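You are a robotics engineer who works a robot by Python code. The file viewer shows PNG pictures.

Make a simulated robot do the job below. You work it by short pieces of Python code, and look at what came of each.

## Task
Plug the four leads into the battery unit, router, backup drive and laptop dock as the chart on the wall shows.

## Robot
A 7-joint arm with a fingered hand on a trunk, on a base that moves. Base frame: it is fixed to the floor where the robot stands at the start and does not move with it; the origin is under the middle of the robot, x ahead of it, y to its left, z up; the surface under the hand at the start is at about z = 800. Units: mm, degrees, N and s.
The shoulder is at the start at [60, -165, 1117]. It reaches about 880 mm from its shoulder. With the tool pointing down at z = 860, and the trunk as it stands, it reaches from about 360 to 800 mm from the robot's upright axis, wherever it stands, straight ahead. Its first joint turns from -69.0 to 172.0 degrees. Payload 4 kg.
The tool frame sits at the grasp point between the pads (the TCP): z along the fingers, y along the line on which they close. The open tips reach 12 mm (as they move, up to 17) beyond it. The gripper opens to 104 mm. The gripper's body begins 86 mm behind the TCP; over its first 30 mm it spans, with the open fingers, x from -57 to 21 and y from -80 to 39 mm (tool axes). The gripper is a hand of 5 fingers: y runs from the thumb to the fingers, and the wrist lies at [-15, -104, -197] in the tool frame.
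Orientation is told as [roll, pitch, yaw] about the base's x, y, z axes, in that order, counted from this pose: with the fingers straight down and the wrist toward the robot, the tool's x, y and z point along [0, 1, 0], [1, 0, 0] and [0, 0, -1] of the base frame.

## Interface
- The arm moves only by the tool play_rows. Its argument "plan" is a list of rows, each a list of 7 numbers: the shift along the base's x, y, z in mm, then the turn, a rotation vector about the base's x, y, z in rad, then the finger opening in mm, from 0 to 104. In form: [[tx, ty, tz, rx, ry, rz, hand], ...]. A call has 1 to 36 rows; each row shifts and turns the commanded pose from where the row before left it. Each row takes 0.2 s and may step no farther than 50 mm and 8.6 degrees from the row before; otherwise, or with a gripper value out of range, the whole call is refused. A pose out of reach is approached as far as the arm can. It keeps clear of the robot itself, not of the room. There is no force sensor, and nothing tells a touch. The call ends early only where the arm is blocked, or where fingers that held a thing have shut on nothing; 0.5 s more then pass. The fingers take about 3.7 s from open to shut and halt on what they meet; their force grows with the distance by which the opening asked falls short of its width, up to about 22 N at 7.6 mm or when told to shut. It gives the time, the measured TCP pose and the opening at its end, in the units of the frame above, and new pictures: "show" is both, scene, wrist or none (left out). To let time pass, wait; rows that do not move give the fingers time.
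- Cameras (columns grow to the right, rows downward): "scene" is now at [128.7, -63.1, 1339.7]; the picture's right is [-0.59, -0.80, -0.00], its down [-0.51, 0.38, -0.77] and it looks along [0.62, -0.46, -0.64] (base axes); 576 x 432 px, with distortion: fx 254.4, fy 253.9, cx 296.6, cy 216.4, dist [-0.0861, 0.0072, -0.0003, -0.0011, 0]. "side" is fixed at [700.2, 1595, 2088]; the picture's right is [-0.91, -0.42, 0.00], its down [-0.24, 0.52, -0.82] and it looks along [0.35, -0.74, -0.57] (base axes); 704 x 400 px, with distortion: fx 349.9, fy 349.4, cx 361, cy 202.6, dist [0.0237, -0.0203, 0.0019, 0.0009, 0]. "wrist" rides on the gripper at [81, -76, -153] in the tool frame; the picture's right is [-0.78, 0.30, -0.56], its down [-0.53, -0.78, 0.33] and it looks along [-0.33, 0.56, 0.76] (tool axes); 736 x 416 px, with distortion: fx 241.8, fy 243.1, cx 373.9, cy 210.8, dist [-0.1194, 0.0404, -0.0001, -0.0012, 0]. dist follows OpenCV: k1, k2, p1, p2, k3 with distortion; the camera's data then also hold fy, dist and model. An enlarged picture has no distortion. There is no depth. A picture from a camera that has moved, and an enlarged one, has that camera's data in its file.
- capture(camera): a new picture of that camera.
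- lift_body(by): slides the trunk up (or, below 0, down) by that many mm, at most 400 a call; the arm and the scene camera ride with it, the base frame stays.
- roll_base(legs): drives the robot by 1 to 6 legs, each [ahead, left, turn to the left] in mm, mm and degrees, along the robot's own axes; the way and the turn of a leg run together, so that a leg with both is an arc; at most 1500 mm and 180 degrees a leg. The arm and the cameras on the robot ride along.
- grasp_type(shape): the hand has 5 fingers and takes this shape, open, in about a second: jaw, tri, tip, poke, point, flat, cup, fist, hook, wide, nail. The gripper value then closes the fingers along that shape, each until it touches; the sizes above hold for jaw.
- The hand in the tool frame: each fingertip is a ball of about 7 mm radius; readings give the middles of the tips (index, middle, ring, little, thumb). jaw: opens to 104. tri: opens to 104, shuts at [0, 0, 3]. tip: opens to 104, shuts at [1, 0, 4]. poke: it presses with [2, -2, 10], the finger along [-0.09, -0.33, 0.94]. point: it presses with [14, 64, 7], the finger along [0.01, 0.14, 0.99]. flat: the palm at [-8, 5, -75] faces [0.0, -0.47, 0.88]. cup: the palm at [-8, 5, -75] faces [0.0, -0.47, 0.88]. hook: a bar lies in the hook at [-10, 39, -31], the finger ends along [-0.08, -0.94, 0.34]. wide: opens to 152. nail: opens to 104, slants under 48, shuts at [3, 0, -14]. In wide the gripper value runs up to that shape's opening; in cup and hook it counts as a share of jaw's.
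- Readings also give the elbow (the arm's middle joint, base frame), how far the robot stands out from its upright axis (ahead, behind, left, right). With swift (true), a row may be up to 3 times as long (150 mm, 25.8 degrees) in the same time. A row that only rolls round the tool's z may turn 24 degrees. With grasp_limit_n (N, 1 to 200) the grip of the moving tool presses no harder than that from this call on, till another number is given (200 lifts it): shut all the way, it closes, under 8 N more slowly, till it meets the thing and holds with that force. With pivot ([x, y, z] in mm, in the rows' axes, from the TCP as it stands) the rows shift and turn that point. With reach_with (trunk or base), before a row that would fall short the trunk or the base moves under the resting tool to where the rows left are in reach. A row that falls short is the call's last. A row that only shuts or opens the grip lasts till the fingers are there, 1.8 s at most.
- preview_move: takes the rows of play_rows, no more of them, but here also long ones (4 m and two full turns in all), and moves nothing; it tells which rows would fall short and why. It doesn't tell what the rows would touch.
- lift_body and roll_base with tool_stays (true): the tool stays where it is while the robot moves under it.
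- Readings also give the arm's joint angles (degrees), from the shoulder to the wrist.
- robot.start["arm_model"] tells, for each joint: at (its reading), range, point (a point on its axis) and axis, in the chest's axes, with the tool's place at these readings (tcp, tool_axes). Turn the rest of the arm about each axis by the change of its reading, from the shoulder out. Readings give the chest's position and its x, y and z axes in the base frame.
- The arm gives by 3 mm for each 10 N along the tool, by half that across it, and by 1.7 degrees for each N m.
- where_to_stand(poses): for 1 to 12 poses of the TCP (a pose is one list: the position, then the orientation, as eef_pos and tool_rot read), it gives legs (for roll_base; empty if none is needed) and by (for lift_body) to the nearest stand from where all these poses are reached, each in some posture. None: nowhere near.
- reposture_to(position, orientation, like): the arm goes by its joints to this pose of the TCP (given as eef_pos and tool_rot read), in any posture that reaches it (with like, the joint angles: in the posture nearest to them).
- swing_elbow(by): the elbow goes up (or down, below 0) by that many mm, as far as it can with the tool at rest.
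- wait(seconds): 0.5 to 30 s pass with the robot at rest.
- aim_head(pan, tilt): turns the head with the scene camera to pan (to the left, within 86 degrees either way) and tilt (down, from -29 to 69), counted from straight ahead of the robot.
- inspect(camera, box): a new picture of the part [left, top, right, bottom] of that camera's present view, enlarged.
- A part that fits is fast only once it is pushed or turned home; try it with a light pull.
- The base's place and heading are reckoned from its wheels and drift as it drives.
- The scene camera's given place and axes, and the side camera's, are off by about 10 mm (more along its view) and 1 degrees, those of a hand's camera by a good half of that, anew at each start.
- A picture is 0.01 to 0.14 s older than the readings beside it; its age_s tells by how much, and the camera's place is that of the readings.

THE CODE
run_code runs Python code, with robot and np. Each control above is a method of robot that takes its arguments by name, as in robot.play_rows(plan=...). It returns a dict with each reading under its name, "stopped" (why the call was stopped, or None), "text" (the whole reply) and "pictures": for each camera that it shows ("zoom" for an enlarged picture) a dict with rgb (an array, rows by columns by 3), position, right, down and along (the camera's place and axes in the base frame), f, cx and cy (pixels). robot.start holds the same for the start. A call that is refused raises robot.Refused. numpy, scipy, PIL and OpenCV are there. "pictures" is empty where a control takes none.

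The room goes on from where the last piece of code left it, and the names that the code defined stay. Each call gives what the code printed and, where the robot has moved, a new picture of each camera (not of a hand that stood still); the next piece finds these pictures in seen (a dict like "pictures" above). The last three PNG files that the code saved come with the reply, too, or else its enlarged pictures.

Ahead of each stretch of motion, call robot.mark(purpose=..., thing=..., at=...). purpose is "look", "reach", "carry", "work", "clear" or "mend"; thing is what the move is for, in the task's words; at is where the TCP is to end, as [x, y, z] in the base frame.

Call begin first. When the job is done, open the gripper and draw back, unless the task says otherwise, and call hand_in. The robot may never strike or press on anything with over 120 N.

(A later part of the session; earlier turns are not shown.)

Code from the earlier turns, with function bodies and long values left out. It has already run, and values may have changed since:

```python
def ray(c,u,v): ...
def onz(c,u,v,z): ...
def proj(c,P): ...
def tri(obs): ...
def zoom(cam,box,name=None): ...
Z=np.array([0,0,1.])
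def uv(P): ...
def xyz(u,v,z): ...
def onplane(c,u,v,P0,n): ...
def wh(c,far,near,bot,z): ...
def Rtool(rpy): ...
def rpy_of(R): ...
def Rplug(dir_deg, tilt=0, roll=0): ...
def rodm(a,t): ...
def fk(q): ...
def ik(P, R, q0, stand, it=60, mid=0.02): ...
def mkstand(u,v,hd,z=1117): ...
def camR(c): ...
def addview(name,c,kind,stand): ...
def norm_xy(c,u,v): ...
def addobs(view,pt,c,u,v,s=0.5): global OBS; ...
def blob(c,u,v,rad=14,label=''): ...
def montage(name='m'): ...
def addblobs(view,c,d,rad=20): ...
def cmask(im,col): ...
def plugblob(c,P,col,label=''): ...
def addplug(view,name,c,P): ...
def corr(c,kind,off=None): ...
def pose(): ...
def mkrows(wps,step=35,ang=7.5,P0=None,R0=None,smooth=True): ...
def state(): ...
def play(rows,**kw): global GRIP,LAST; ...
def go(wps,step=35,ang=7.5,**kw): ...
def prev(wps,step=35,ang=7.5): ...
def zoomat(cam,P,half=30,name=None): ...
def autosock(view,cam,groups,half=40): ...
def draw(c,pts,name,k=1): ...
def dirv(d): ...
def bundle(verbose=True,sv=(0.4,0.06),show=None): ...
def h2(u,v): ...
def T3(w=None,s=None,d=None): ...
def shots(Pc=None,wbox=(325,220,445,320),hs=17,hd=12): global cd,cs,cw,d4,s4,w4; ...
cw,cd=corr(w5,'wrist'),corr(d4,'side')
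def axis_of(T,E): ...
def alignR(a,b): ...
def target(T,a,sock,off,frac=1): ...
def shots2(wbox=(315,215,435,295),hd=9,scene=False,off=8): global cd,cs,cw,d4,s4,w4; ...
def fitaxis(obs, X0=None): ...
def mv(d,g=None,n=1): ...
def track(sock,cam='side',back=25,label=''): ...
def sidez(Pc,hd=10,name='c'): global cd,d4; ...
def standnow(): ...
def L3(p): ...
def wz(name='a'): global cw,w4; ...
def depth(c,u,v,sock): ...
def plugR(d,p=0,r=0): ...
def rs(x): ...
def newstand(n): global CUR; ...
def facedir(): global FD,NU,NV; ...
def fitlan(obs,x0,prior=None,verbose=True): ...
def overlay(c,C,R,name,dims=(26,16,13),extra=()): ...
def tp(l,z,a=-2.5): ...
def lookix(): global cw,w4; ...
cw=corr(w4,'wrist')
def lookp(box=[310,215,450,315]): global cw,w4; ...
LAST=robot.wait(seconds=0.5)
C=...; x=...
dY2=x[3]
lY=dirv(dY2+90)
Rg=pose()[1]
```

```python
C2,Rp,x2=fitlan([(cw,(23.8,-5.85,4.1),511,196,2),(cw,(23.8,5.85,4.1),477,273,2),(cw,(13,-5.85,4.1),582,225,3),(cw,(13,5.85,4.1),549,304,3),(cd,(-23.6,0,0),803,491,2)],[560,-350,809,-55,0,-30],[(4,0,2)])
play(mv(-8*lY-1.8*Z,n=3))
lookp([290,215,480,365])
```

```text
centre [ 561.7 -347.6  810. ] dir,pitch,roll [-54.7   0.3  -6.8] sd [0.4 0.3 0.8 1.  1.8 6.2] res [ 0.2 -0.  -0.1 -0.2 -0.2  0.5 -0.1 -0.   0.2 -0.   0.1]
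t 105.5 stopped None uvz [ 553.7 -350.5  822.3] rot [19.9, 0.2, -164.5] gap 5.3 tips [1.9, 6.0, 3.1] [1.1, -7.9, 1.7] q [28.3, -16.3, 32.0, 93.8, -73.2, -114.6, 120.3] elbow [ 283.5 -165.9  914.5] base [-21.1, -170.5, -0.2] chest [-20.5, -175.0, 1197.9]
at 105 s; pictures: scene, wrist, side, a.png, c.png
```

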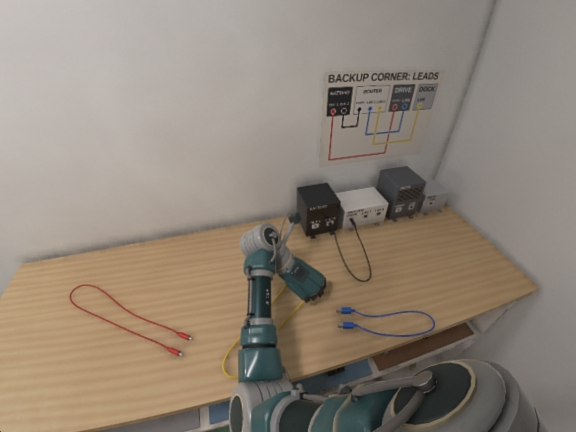

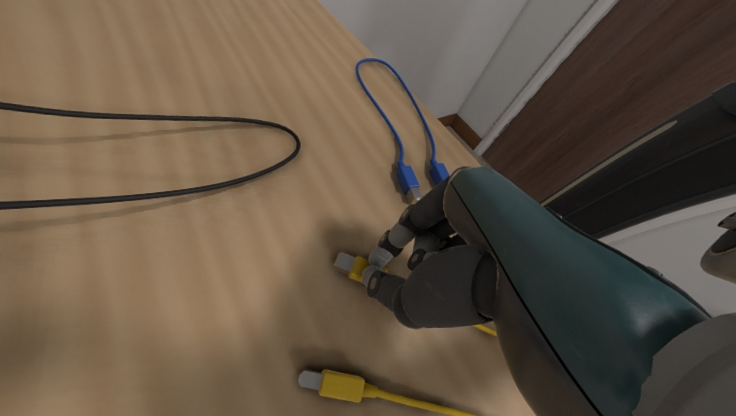

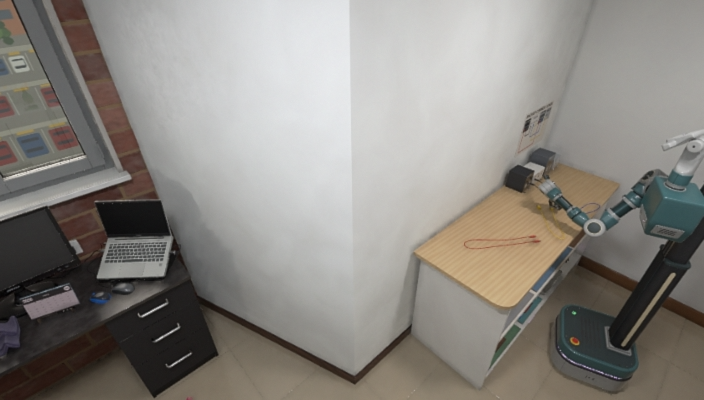

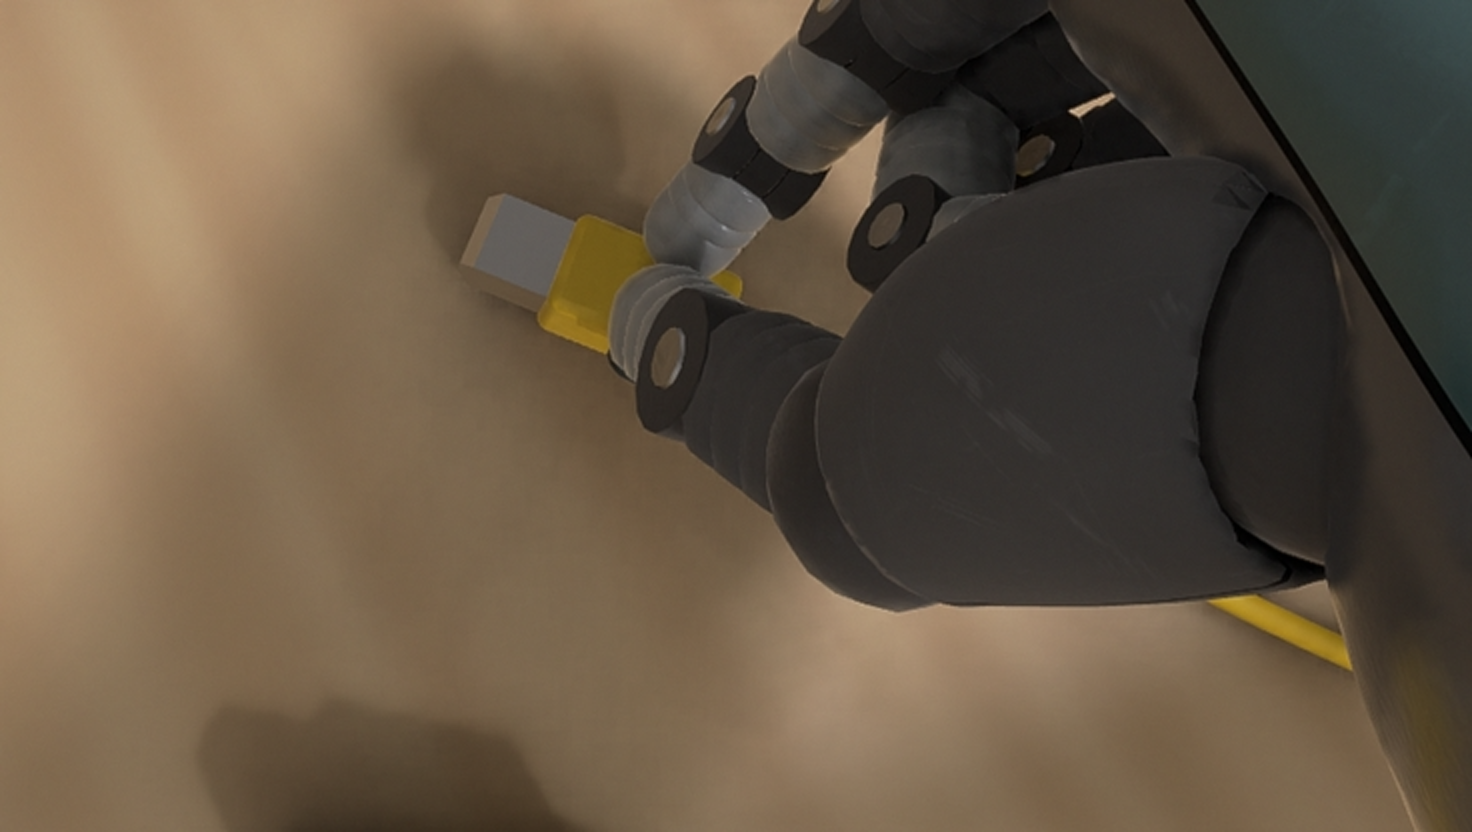

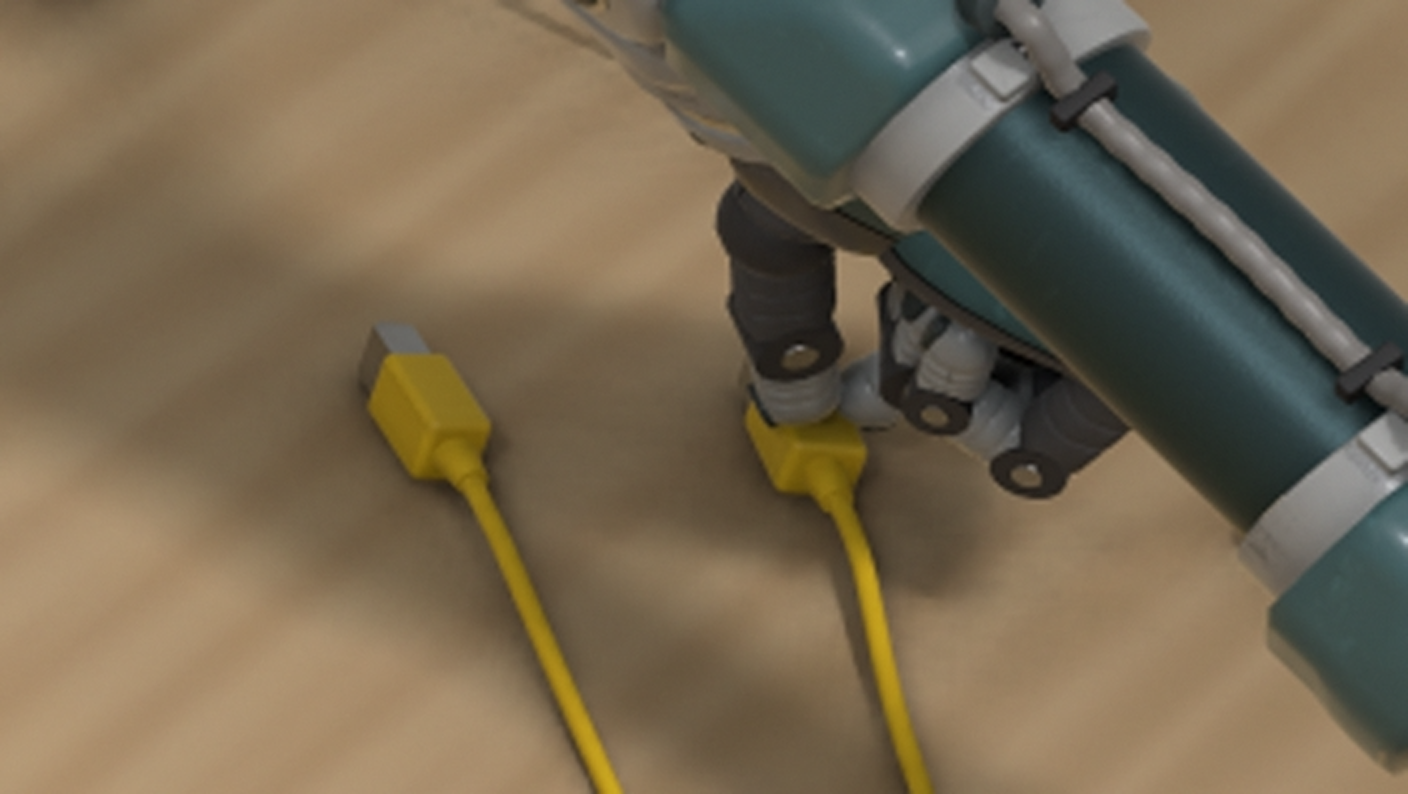

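```python
play(mv(2*Z,4)+mv(3*Z,4)+mv(5*Z,10)+mv(10*Z,30))
lookp([290,215,480,365])
```

```text
t 106.8 stopped None uvz [ 552.1 -350.7  839.3] rot [19.8, 0.1, -164.6] gap 26.7 tips [0.4, 21.8, 3.9] [-0.2, -22.4, 3.1] q [29.9, -17.2, 32.6, 95.7, -76.1, -115.3, 117.2] elbow [ 287.2 -155.6  923.4] base [-21.1, -170.5, -0.2] chest [-20.5, -175.6, 1197.5]
at 107 s; pictures: scene, wrist, side, a.png, c.png
```

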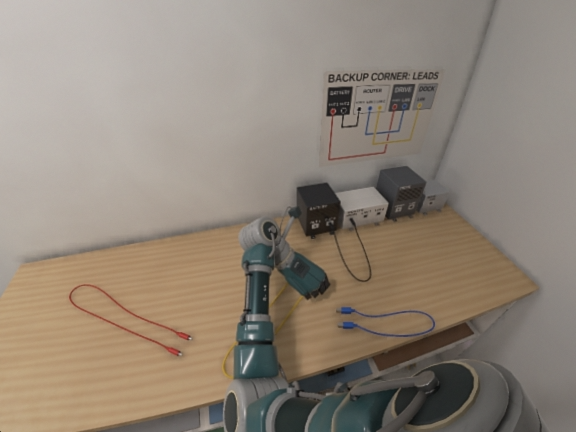

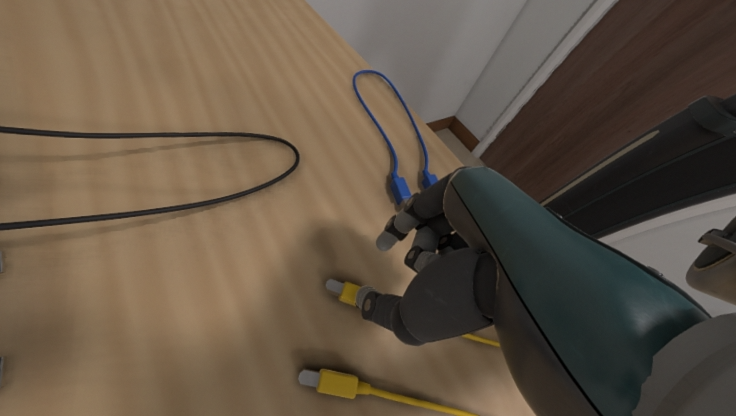

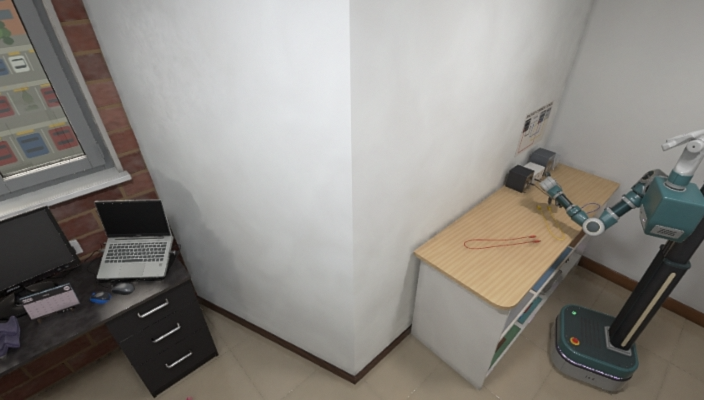

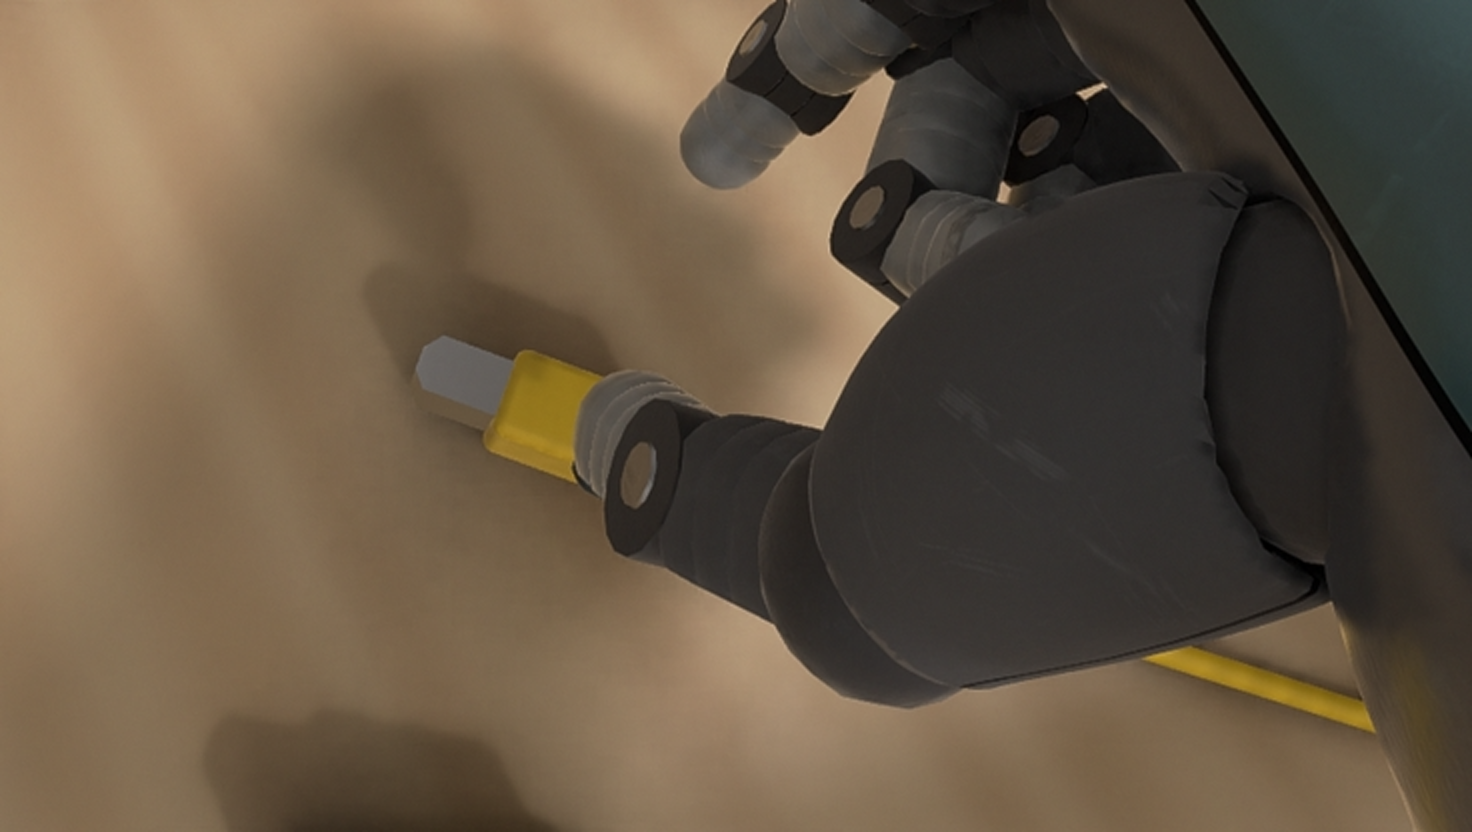

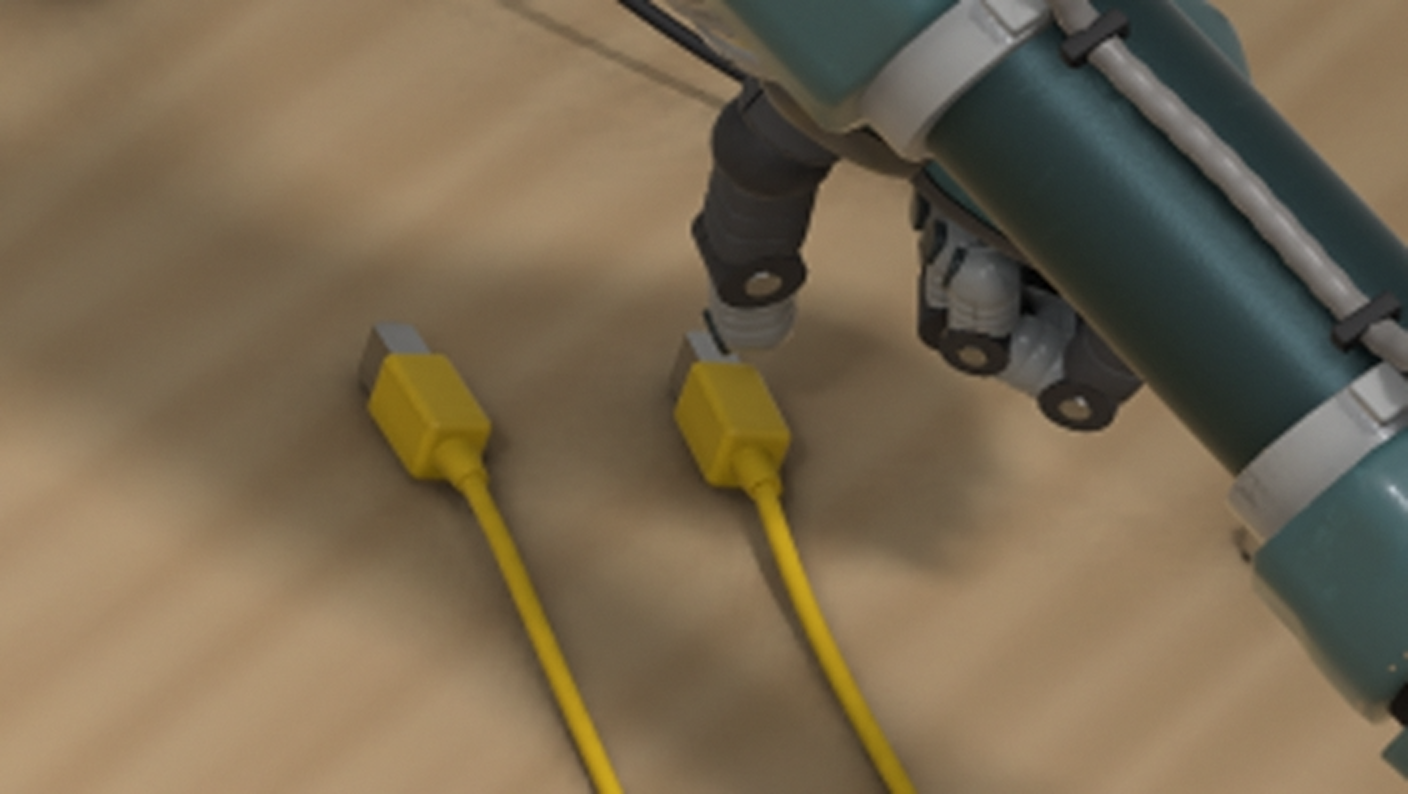

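```python
C,Rp,x=fitlan([(cw,(23.8,5.85,4.1),444,335,2),(cw,(26,5.85,1.75),423,346,3),(cw,(26,5.85,-1.75),415,368,3),(cw,(23.8,5.85,-4.1),422,389,2),(cw,(13,5.85,4.1),513,360,3),(cw,(13,5.85,-4.1),495,414,3),(cw,(23.8,-5.85,-4.1),420,409,3),(cd,(-23.6,0,0),766,492,2)],x,[(4,0,1),(5,90,3),(2,807.2,0.5)])
Y2=C*[1,1,0];dY2=x[3];lY=dirv(dY2+90);aY=dirv(dY2);Rg=Rplug(dY2,20);TT=np.array(LAST['fingertips'][0]);print(TT)
robot.mark(purpose='reach',thing='yellow plug, rolled flat into the pinch',at=L3(tp(-17.5,809)))
go([(tp(-8.7,829,-1),Rg,30,14),(tp(-8.7,819.4,-1),Rg,30,3.5),(tp(-13,818.4,-1),Rg,30,2.5),(tp(-16.5,816.3,-1),Rg,30,2.5)])
lookp([320,215,460,315])
```

```text
centre [ 567.6 -344.5  807.5] dir,pitch,roll [-53.3  -0.9  91.2] sd [0.2 0.2 0.4 0.5 0.8 1.8] res [ 0.5  0.1  0.5 -0.5 -0.2 -0.2  0.  -0.2  0.2  0.9 -0.9  0.9 -1.4 -0.4
  0.6  0.6 -0.9  0.4  0.6]
[ 0.4 21.8  3.9]
t 109.5 stopped None uvz [ 570.4 -339.7  819.9] rot [20.2, 0.1, -164.1] gap 27.5 tips [0.4, 21.8, 3.9] [0.1, -22.7, 3.4] q [30.6, -15.8, 31.5, 89.3, -73.1, -114.6, 122.8] elbow [ 295.3 -162.7  919.8] base [-21.1, -170.5, -0.2] chest [-20.5, -175.6, 1196.6]
 err [ 0.16 -0.55  0.07] [-0.1  -0.2  -0.09]
at 110 s; pictures: scene, wrist, side, a.png, c.png
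```

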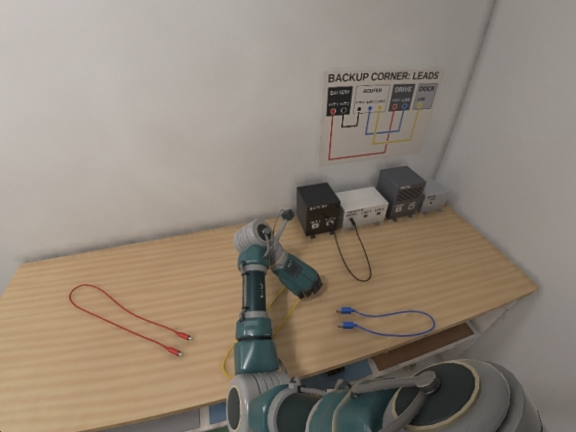

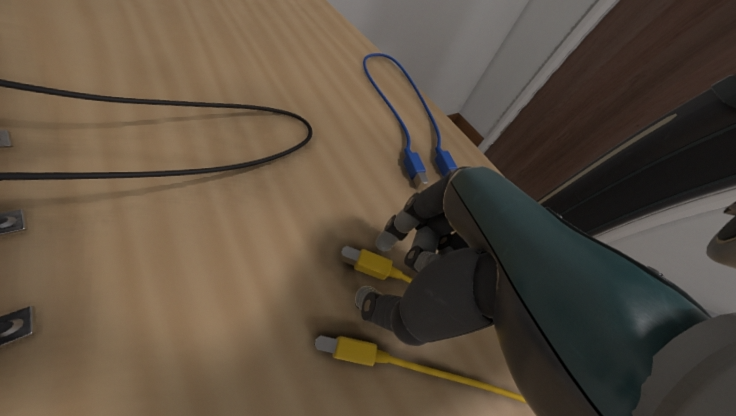

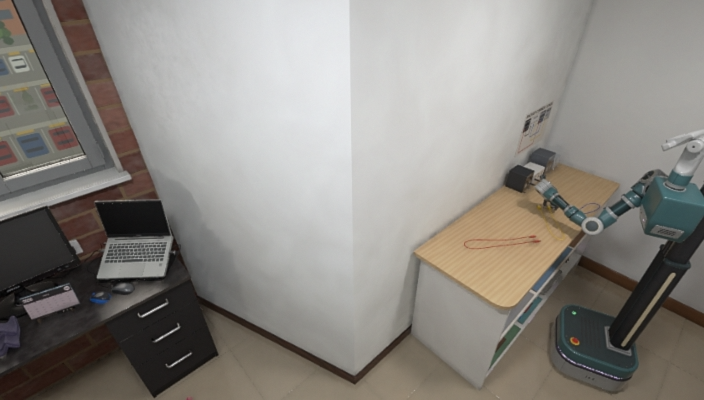

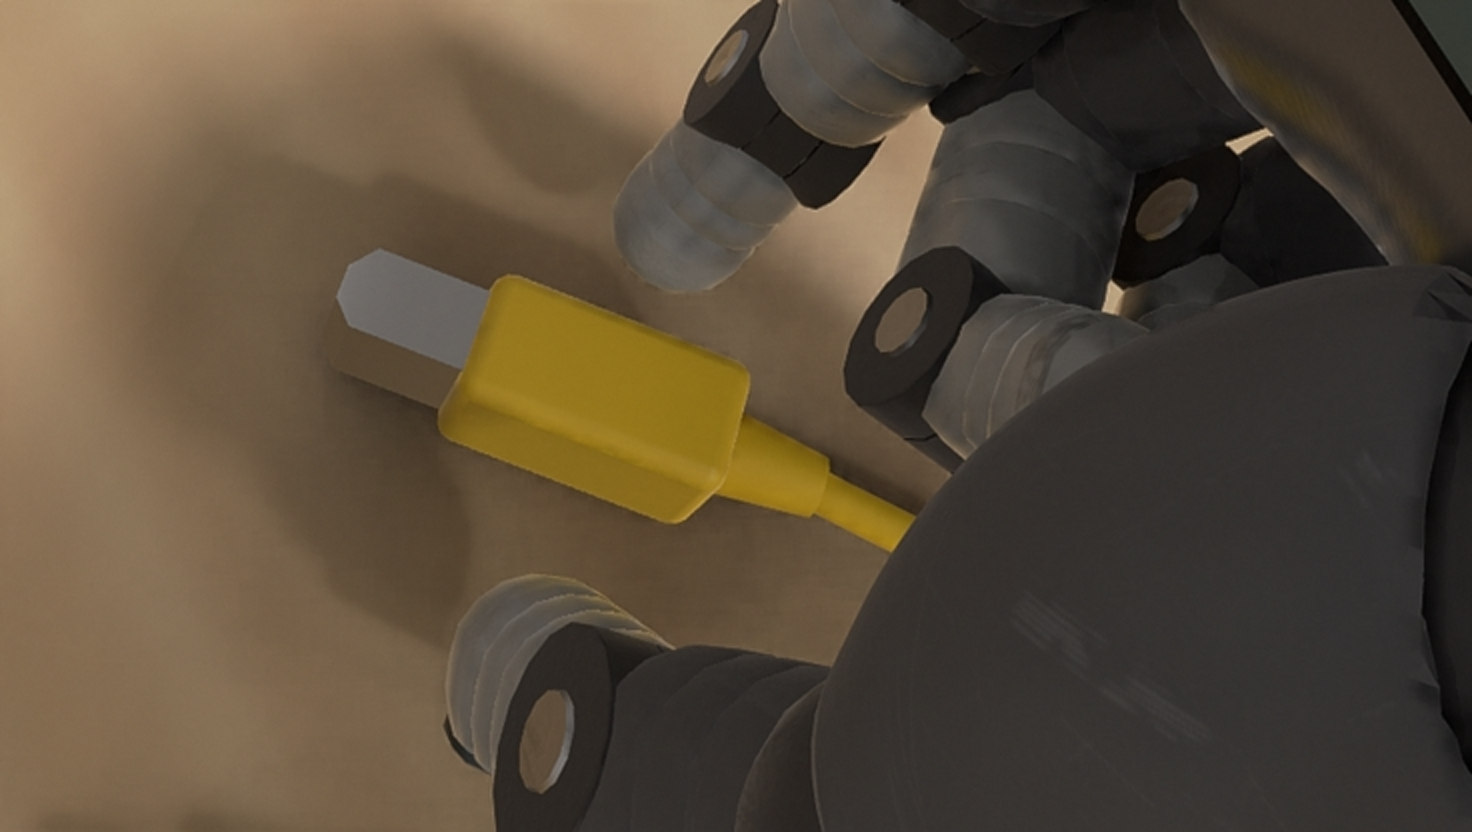

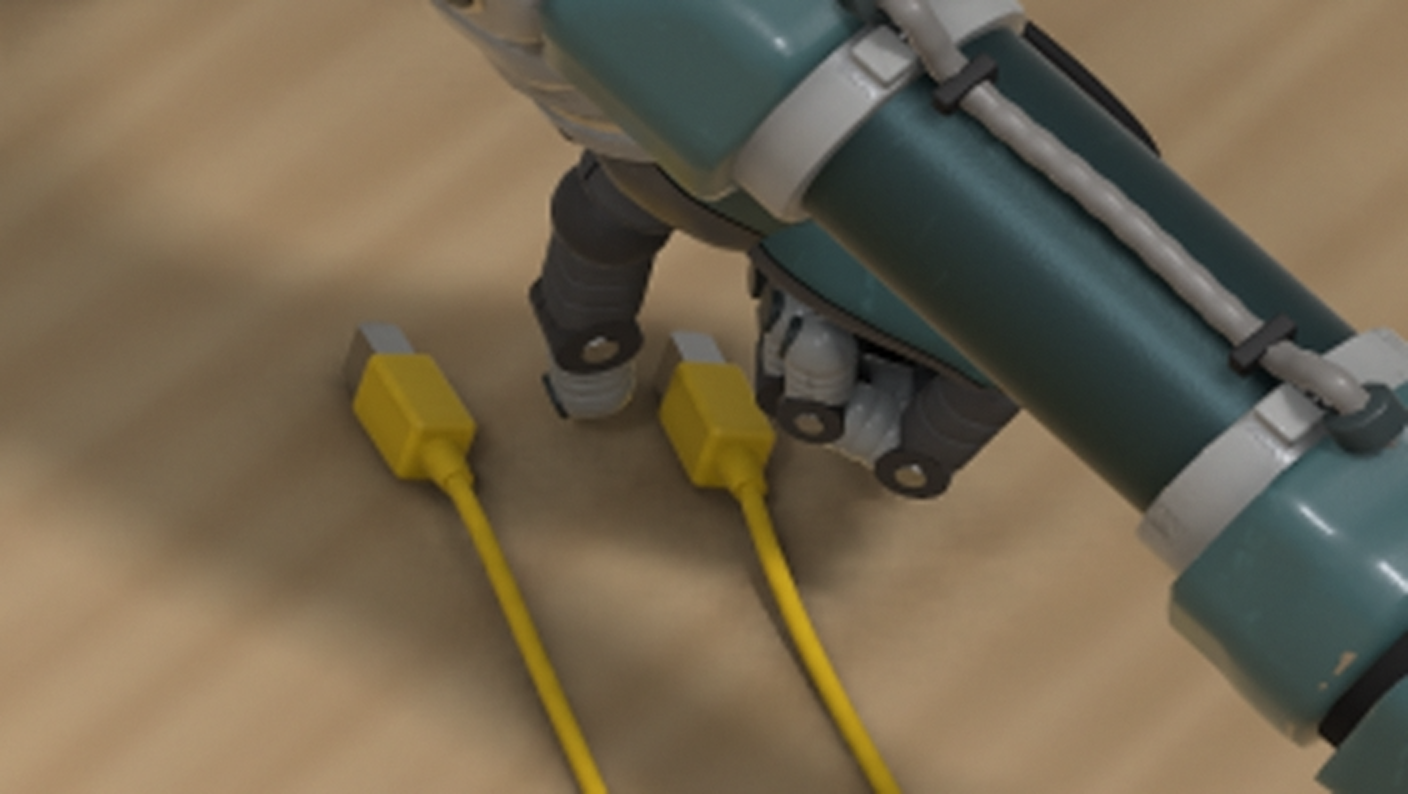

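```python
C,Rp,x=fitlan([(cw,(23.8,5.85,4.1),380,248,2),(cw,(26,5.85,1.75),349,264,3),(cw,(26,5.85,-1.75),336,294,3),(cw,(23.8,5.85,-4.1),349,325,2),(cw,(13,5.85,4.1),490,291,3),(cw,(13,5.85,-4.1),461,368,3),(cw,(23.8,-5.85,-4.1),335,367,3),(cw,(-23.6,0,0),822,487,2)],x,[(4,0,1),(5,90,3),(2,807.2,0.3)])
Y2=C*[1,1,0];dY2=x[3];lY=dirv(dY2+90);aY=dirv(dY2)
def relix():
    P,R=pose()
    for i in (0,4):
        q=P+R@LAST['fingertips'][i]-Y2;print('a %.1f l %.1f z %.1f'%(q@aY,q@lY,q[2]))
relix()
robot.mark(purpose='mend',thing='yellow plug, rolled flat into the pinch',at=L3(tp(-17.5,809)))
go([(tp(-14,824,-1),Rg,30,6),(tp(-6,824.5,-1),Rg,30,5),(tp(-6,818,-1),Rg,30,3),(tp(-10,817.6,-1),Rg,30,2.5),(tp(-13,816.6,-1),Rg,30,2.5)]);relix()
lookp([320,215,460,315])
```

```text
centre [ 567.1 -345.3  807.3] dir,pitch,roll [-52.   -0.7  89.8] sd [0.2 0.1 0.3 0.4 0.7 1.4] res [ 0.5  0.   0.3 -0.8  0.1  0.2  0.3  0.5 -0.4 -0.4 -0.2  0.2 -0.1  0.3
 -0.6 -0.1 -0.7 -0.1  0.2]
a -1.2 l -15.8 z 816.3
a -0.5 l 28.7 z 816.8
t 112.0 stopped None uvz [ 573.4 -338.9  821.6] rot [20.3, 0.0, -164.3] gap 29.5 tips [0.3, 23.3, 4.4] [0.1, -22.7, 3.4] q [31.2, -15.8, 31.5, 88.6, -73.4, -114.7, 123.1] elbow [ 299.8 -160.9  923.1] base [-21.1, -170.5, -0.2] chest [-21.4, -174.7, 1197.6]
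 err [ 0.69 -0.77  1.47] [-0.24 -0.18 -0.29]
a -0.0 l -14.4 z 817.6
a 0.7 l 31.6 z 818.4
at 112 s; pictures: scene, wrist, side, a.png, c.png
```

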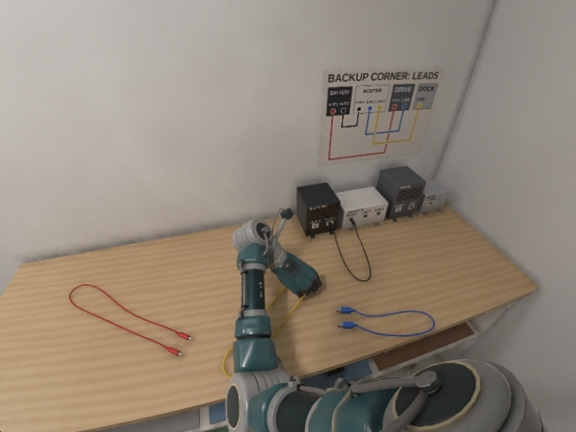

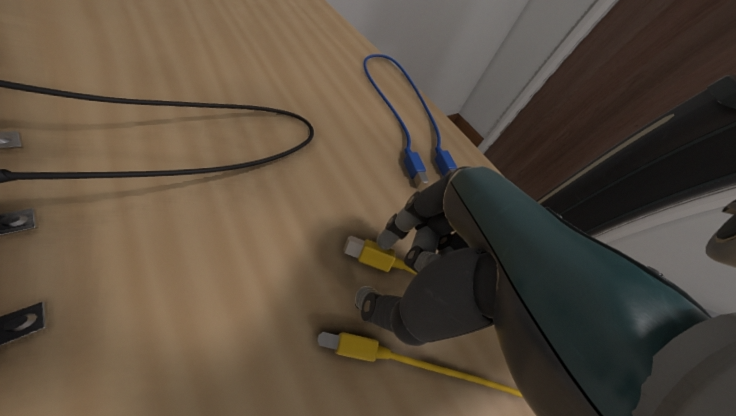

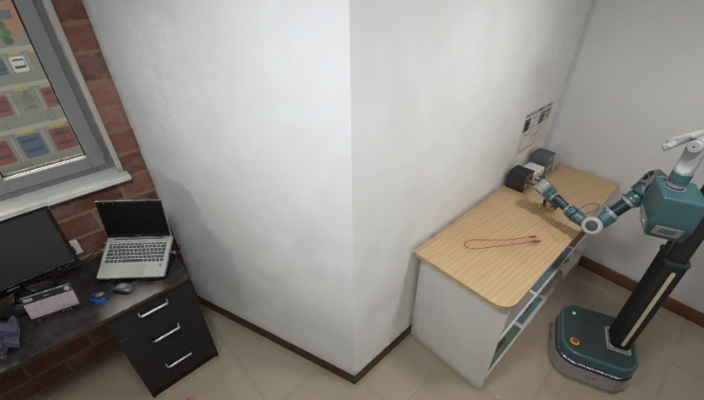

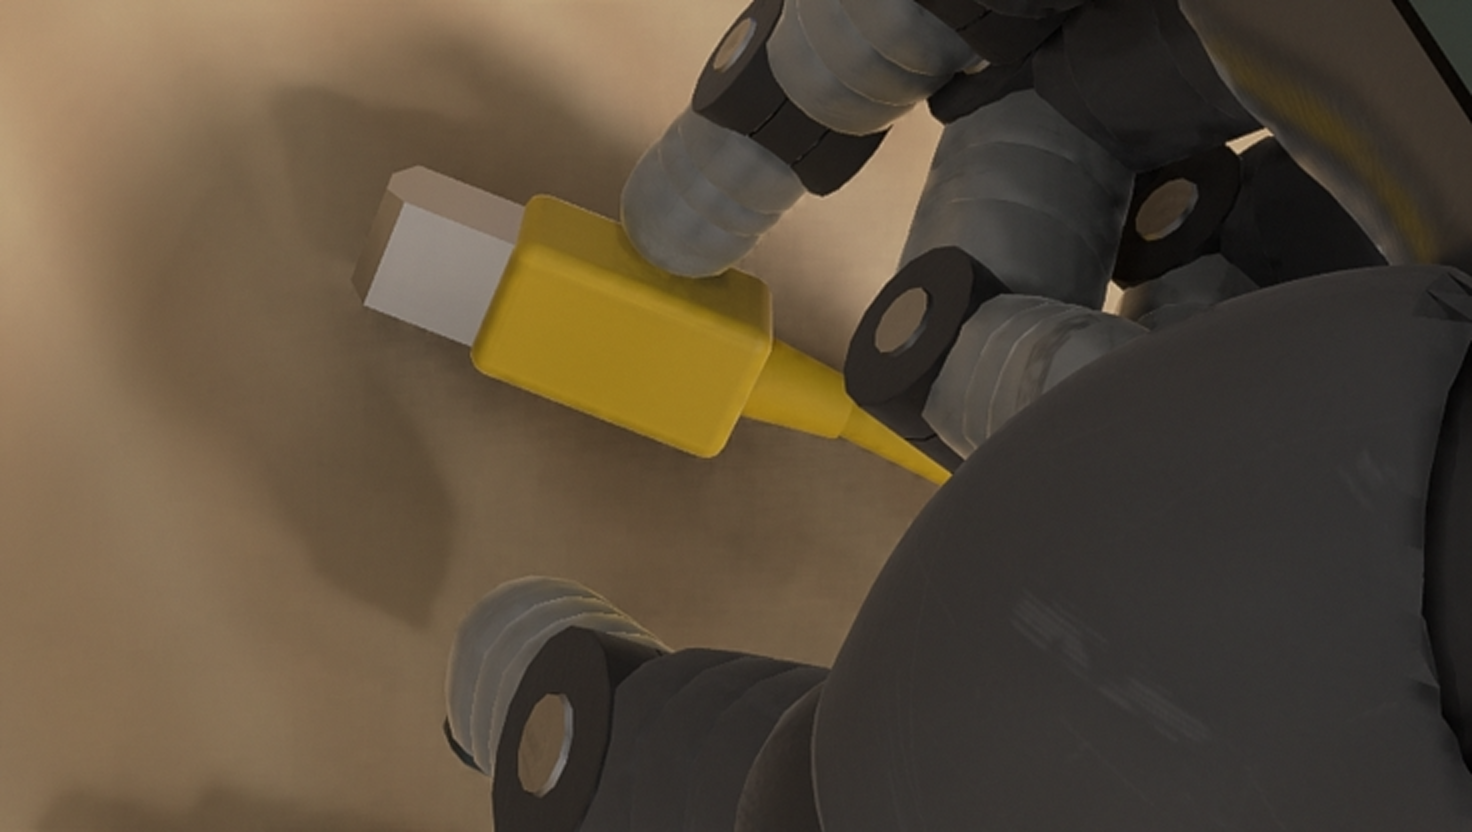

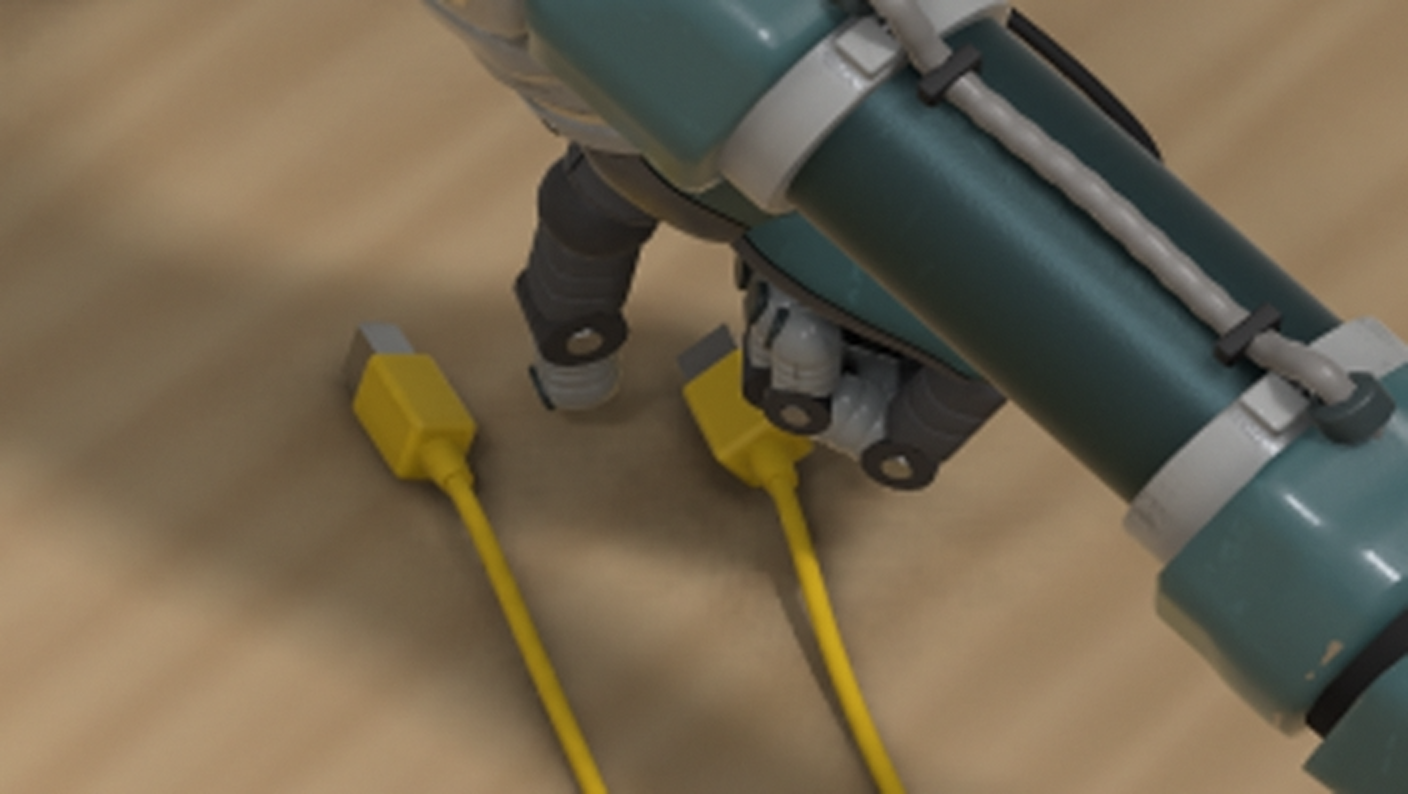

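```python
def relplug(C2,Rp):
    P,R=pose();q=C2-Y2;print('plug l %.1f'%(q@lY),'index',Rp.T@(P+R@LAST['fingertips'][0]-C2),'thumb',Rp.T@(P+R@LAST['fingertips'][4]-C2))
C2,Rp,x2=fitlan([(cw,(23.8,5.85,4.1),419,165,2),(cw,(23.8,5.85,-4.1),405,201,2),(cw,(23.8,-5.85,-4.1),364,305,2),(cw,(13,5.85,-4.1),514,245,3),(cw,(13,-5.85,-4.1),473,346,3),(cw,(13,5.85,4.1),526,207,3),(cd,(-23.6,0,0),783,490,2)],[562,-349,809,-52,0,125],[(4,0,2)]);relplug(C2,Rp)
play(mv(-1.5*lY-1.5*Z)+mv(-1*lY-2*Z));relix()
lookp([320,215,460,315])
```

```text
centre [ 563.5 -348.6  809.2] dir,pitch,roll [-52.4   0.6 128.2] sd [0.3 0.2 0.6 0.7 1.1 1.6] res [ 0.8  0.6  0.9  0.4  0.  -0.7 -0.3  0.  -1.5 -0.1 -1.1  0.3  0.8 -0.5
  0.3]
plug l -4.9 index [-0.3 12.5  2.3] thumb [  0.2 -15.3 -34.3]
t 113.1 stopped None uvz [ 570.5 -337.4  817.5] rot [20.1, 0.0, -164.2] gap 27.2 tips [0.1, 21.1, 4.1] [0.1, -22.7, 3.4] q [30.1, -15.2, 30.7, 88.8, -72.0, -115.2, 123.6] elbow [ 293.6 -164.6  918.9] base [-21.1, -170.5, -0.2] chest [-21.1, -174.9, 1198.8]
a -3.2 l -13.6 z 813.7
a -2.3 l 30.2 z 814.3
at 113 s; pictures: scene, wrist, side, a.png, c.png
```

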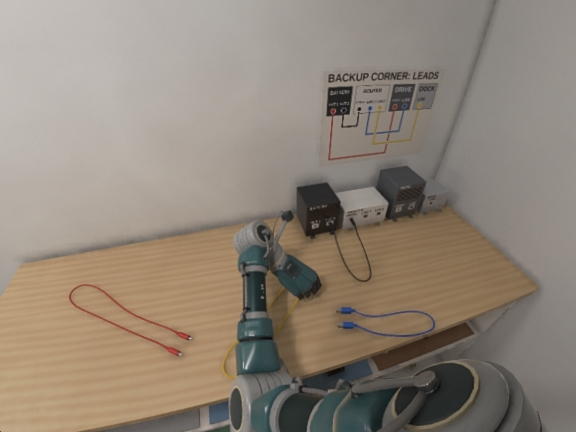

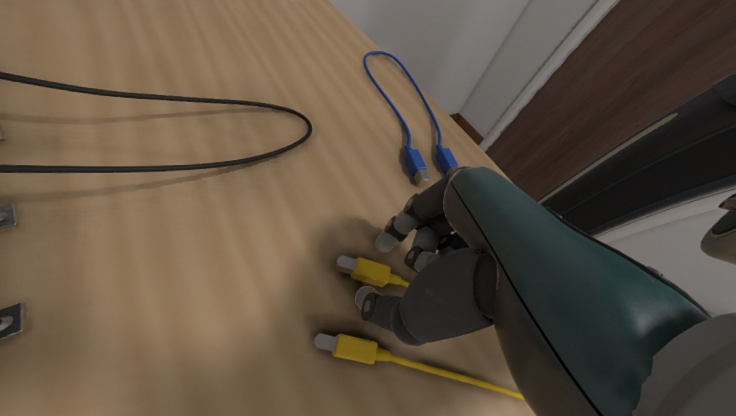

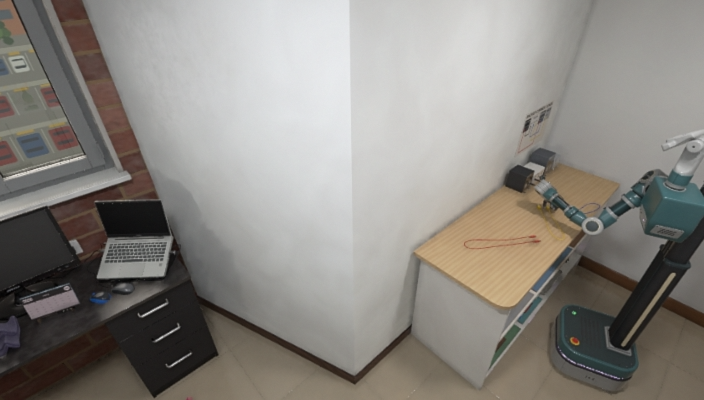

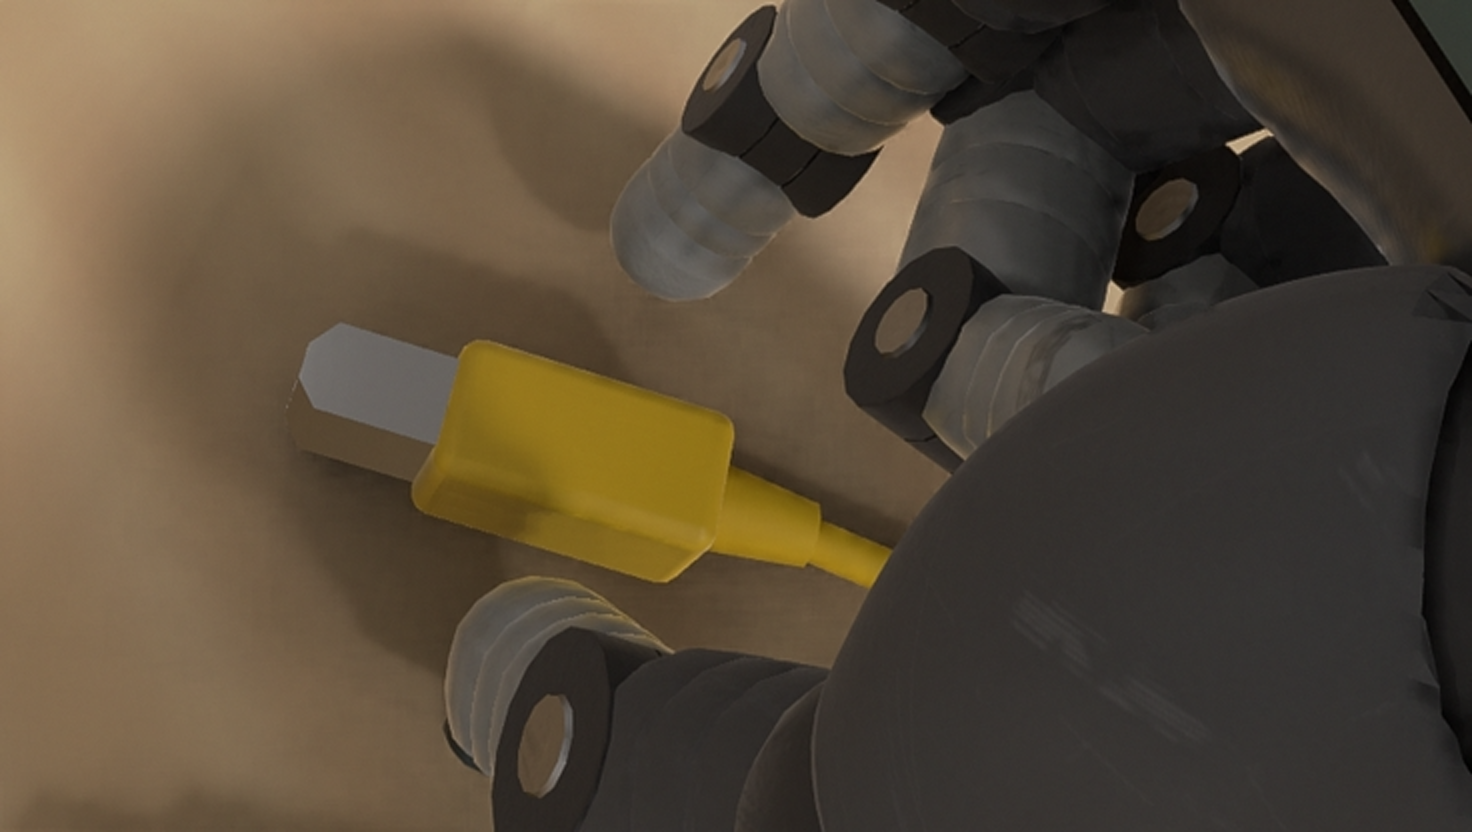

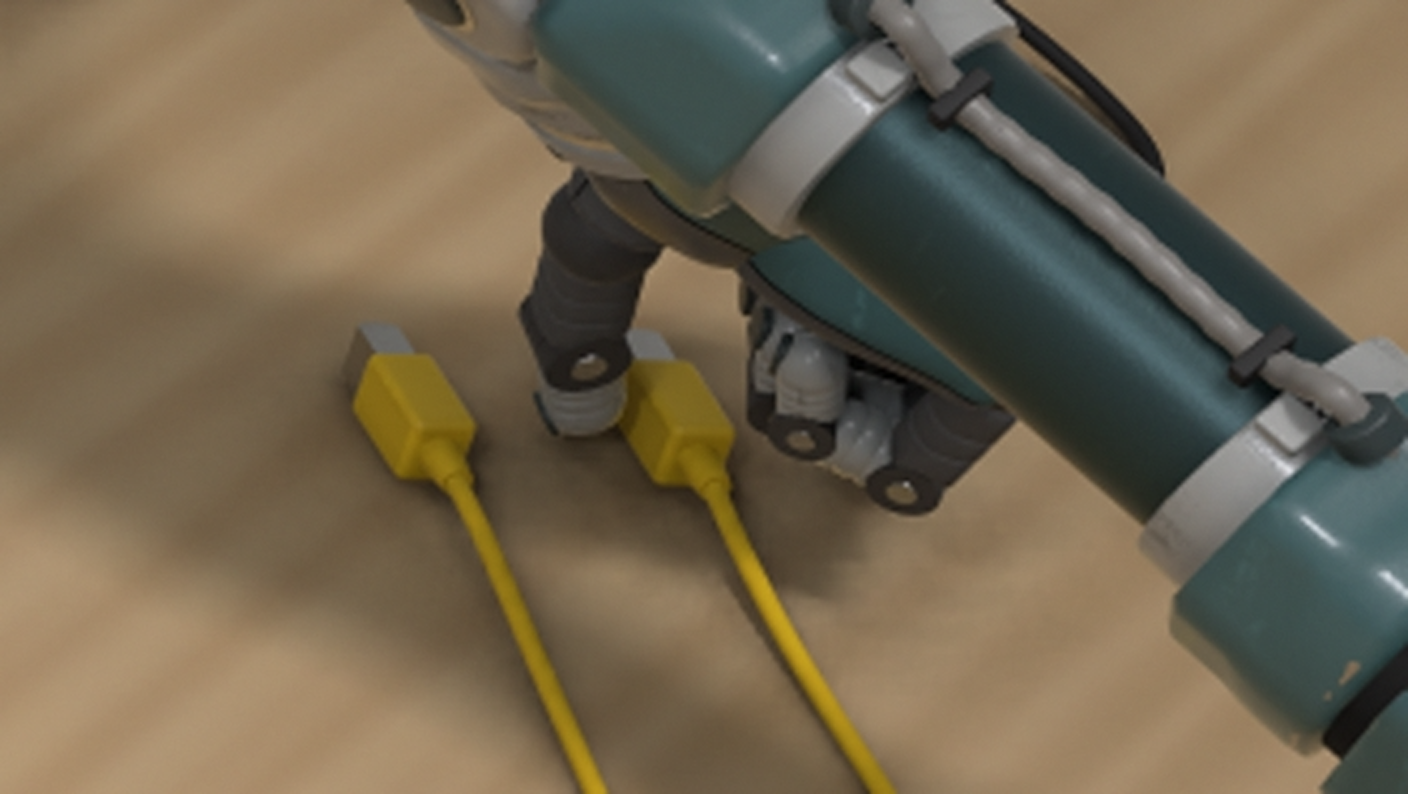

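```python
def fitstand(p,x0,extra=()):
    K=[(23.8,5.85,4.1),(26,5.85,1.75),(26,5.85,-1.75),(23.8,5.85,-4.1),(13,5.85,4.1),(13,5.85,-4.1),(23.8,-5.85,-4.1),(-23.6,0,0)]
    return fitlan([(cw,k,*q,2.5) for k,q in zip(K,p) if q]+list(extra),x0,[(4,0,1),(5,90,3),(2,807.2,0.3)])
C,Rp,x=fitstand([(341,322),(309,343),(299,375),(314,406),(458,359),(436,443),(300,448),(814,535)],x)
Y2=C*[1,1,0];dY2=x[3];lY=dirv(dY2+90);aY=dirv(dY2)
for t in (20,28):
  for ro in (-18,):
    Rg=Rplug(dY2,t,ro);Pg=C+10*Z+6*lY
    for dz in (0,60,120):
        o=ik(Pg-dz*Z,Rg,LAST['joint angles'],standnow(),it=150);print(t,ro,dz,o[0],'%.1f'%o[1],o[3]+[0,0,dz],o[4]+[0,0,dz])
        print('   ',robot.preview_move(plan=mkrows([(pose()[0]+20*Z,pose()[1]),(Pg+20*Z-dz*Z,Rg),(Pg-dz*Z,Rg)]))['text'].split('\n')[0][:200])
```

```text
centre [ 574.7 -340.2  807.1] dir,pitch,roll [-47.3  -0.1  90.4] sd [0.1 0.1 0.3 0.4 0.7 1.2] res [ 0.2 -0.   0.4 -1.6 -0.3  0.4  0.3  1.   0.1 -0.7 -0.5  0.6 -0.5  0.3
  0.4 -0.  -0.1  0.1 -0.2]
20 -18 0 [  38.3  -19.    40.7   72.4  -94.2 -108.7  120.1] 0.0 [ 319.3 -133.9  952. ] [ 637.8 -171.1  956.3]
    every row is in reach
20 -18 60 [  36.5  -15.9   41.2   62.5  -88.4 -106.6  129.7] 0.0 [ 320.9 -152.4 1001.5] [ 637.8 -171.1  956.3]
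    every row is in reach
20 -18 120 [  36.8  -11.5   42.1   48.5  -83.4 -103.5  140.8] 0.0 [ 333.8 -174.8 1058.4] [ 637.8 -171.1  956.3]
    every row is in reach
28 -18 0 [  32.6  -18.2   32.7   74.7  -91.9 -108.2  125.1] 0.0 [ 298.1 -144.5  932.6] [ 618.3 -156.   943.8]
    every row is in reach
28 -18 60 [  31.7  -15.9   34.4   64.6  -87.4 -105.6  135. ] 0.0 [ 300.5 -158.1  986.4] [ 618.3 -156.   943.8]
    every row is in reach
28 -18 120 [  32.8  -12.3   36.1   50.5  -83.6 -102.2  146.3] 0.0 [ 315.  -175.4 1046.1] [ 618.3 -156.   943.8]
    every row is in reach
at 113 s; pictures: scene, wrist, side
```

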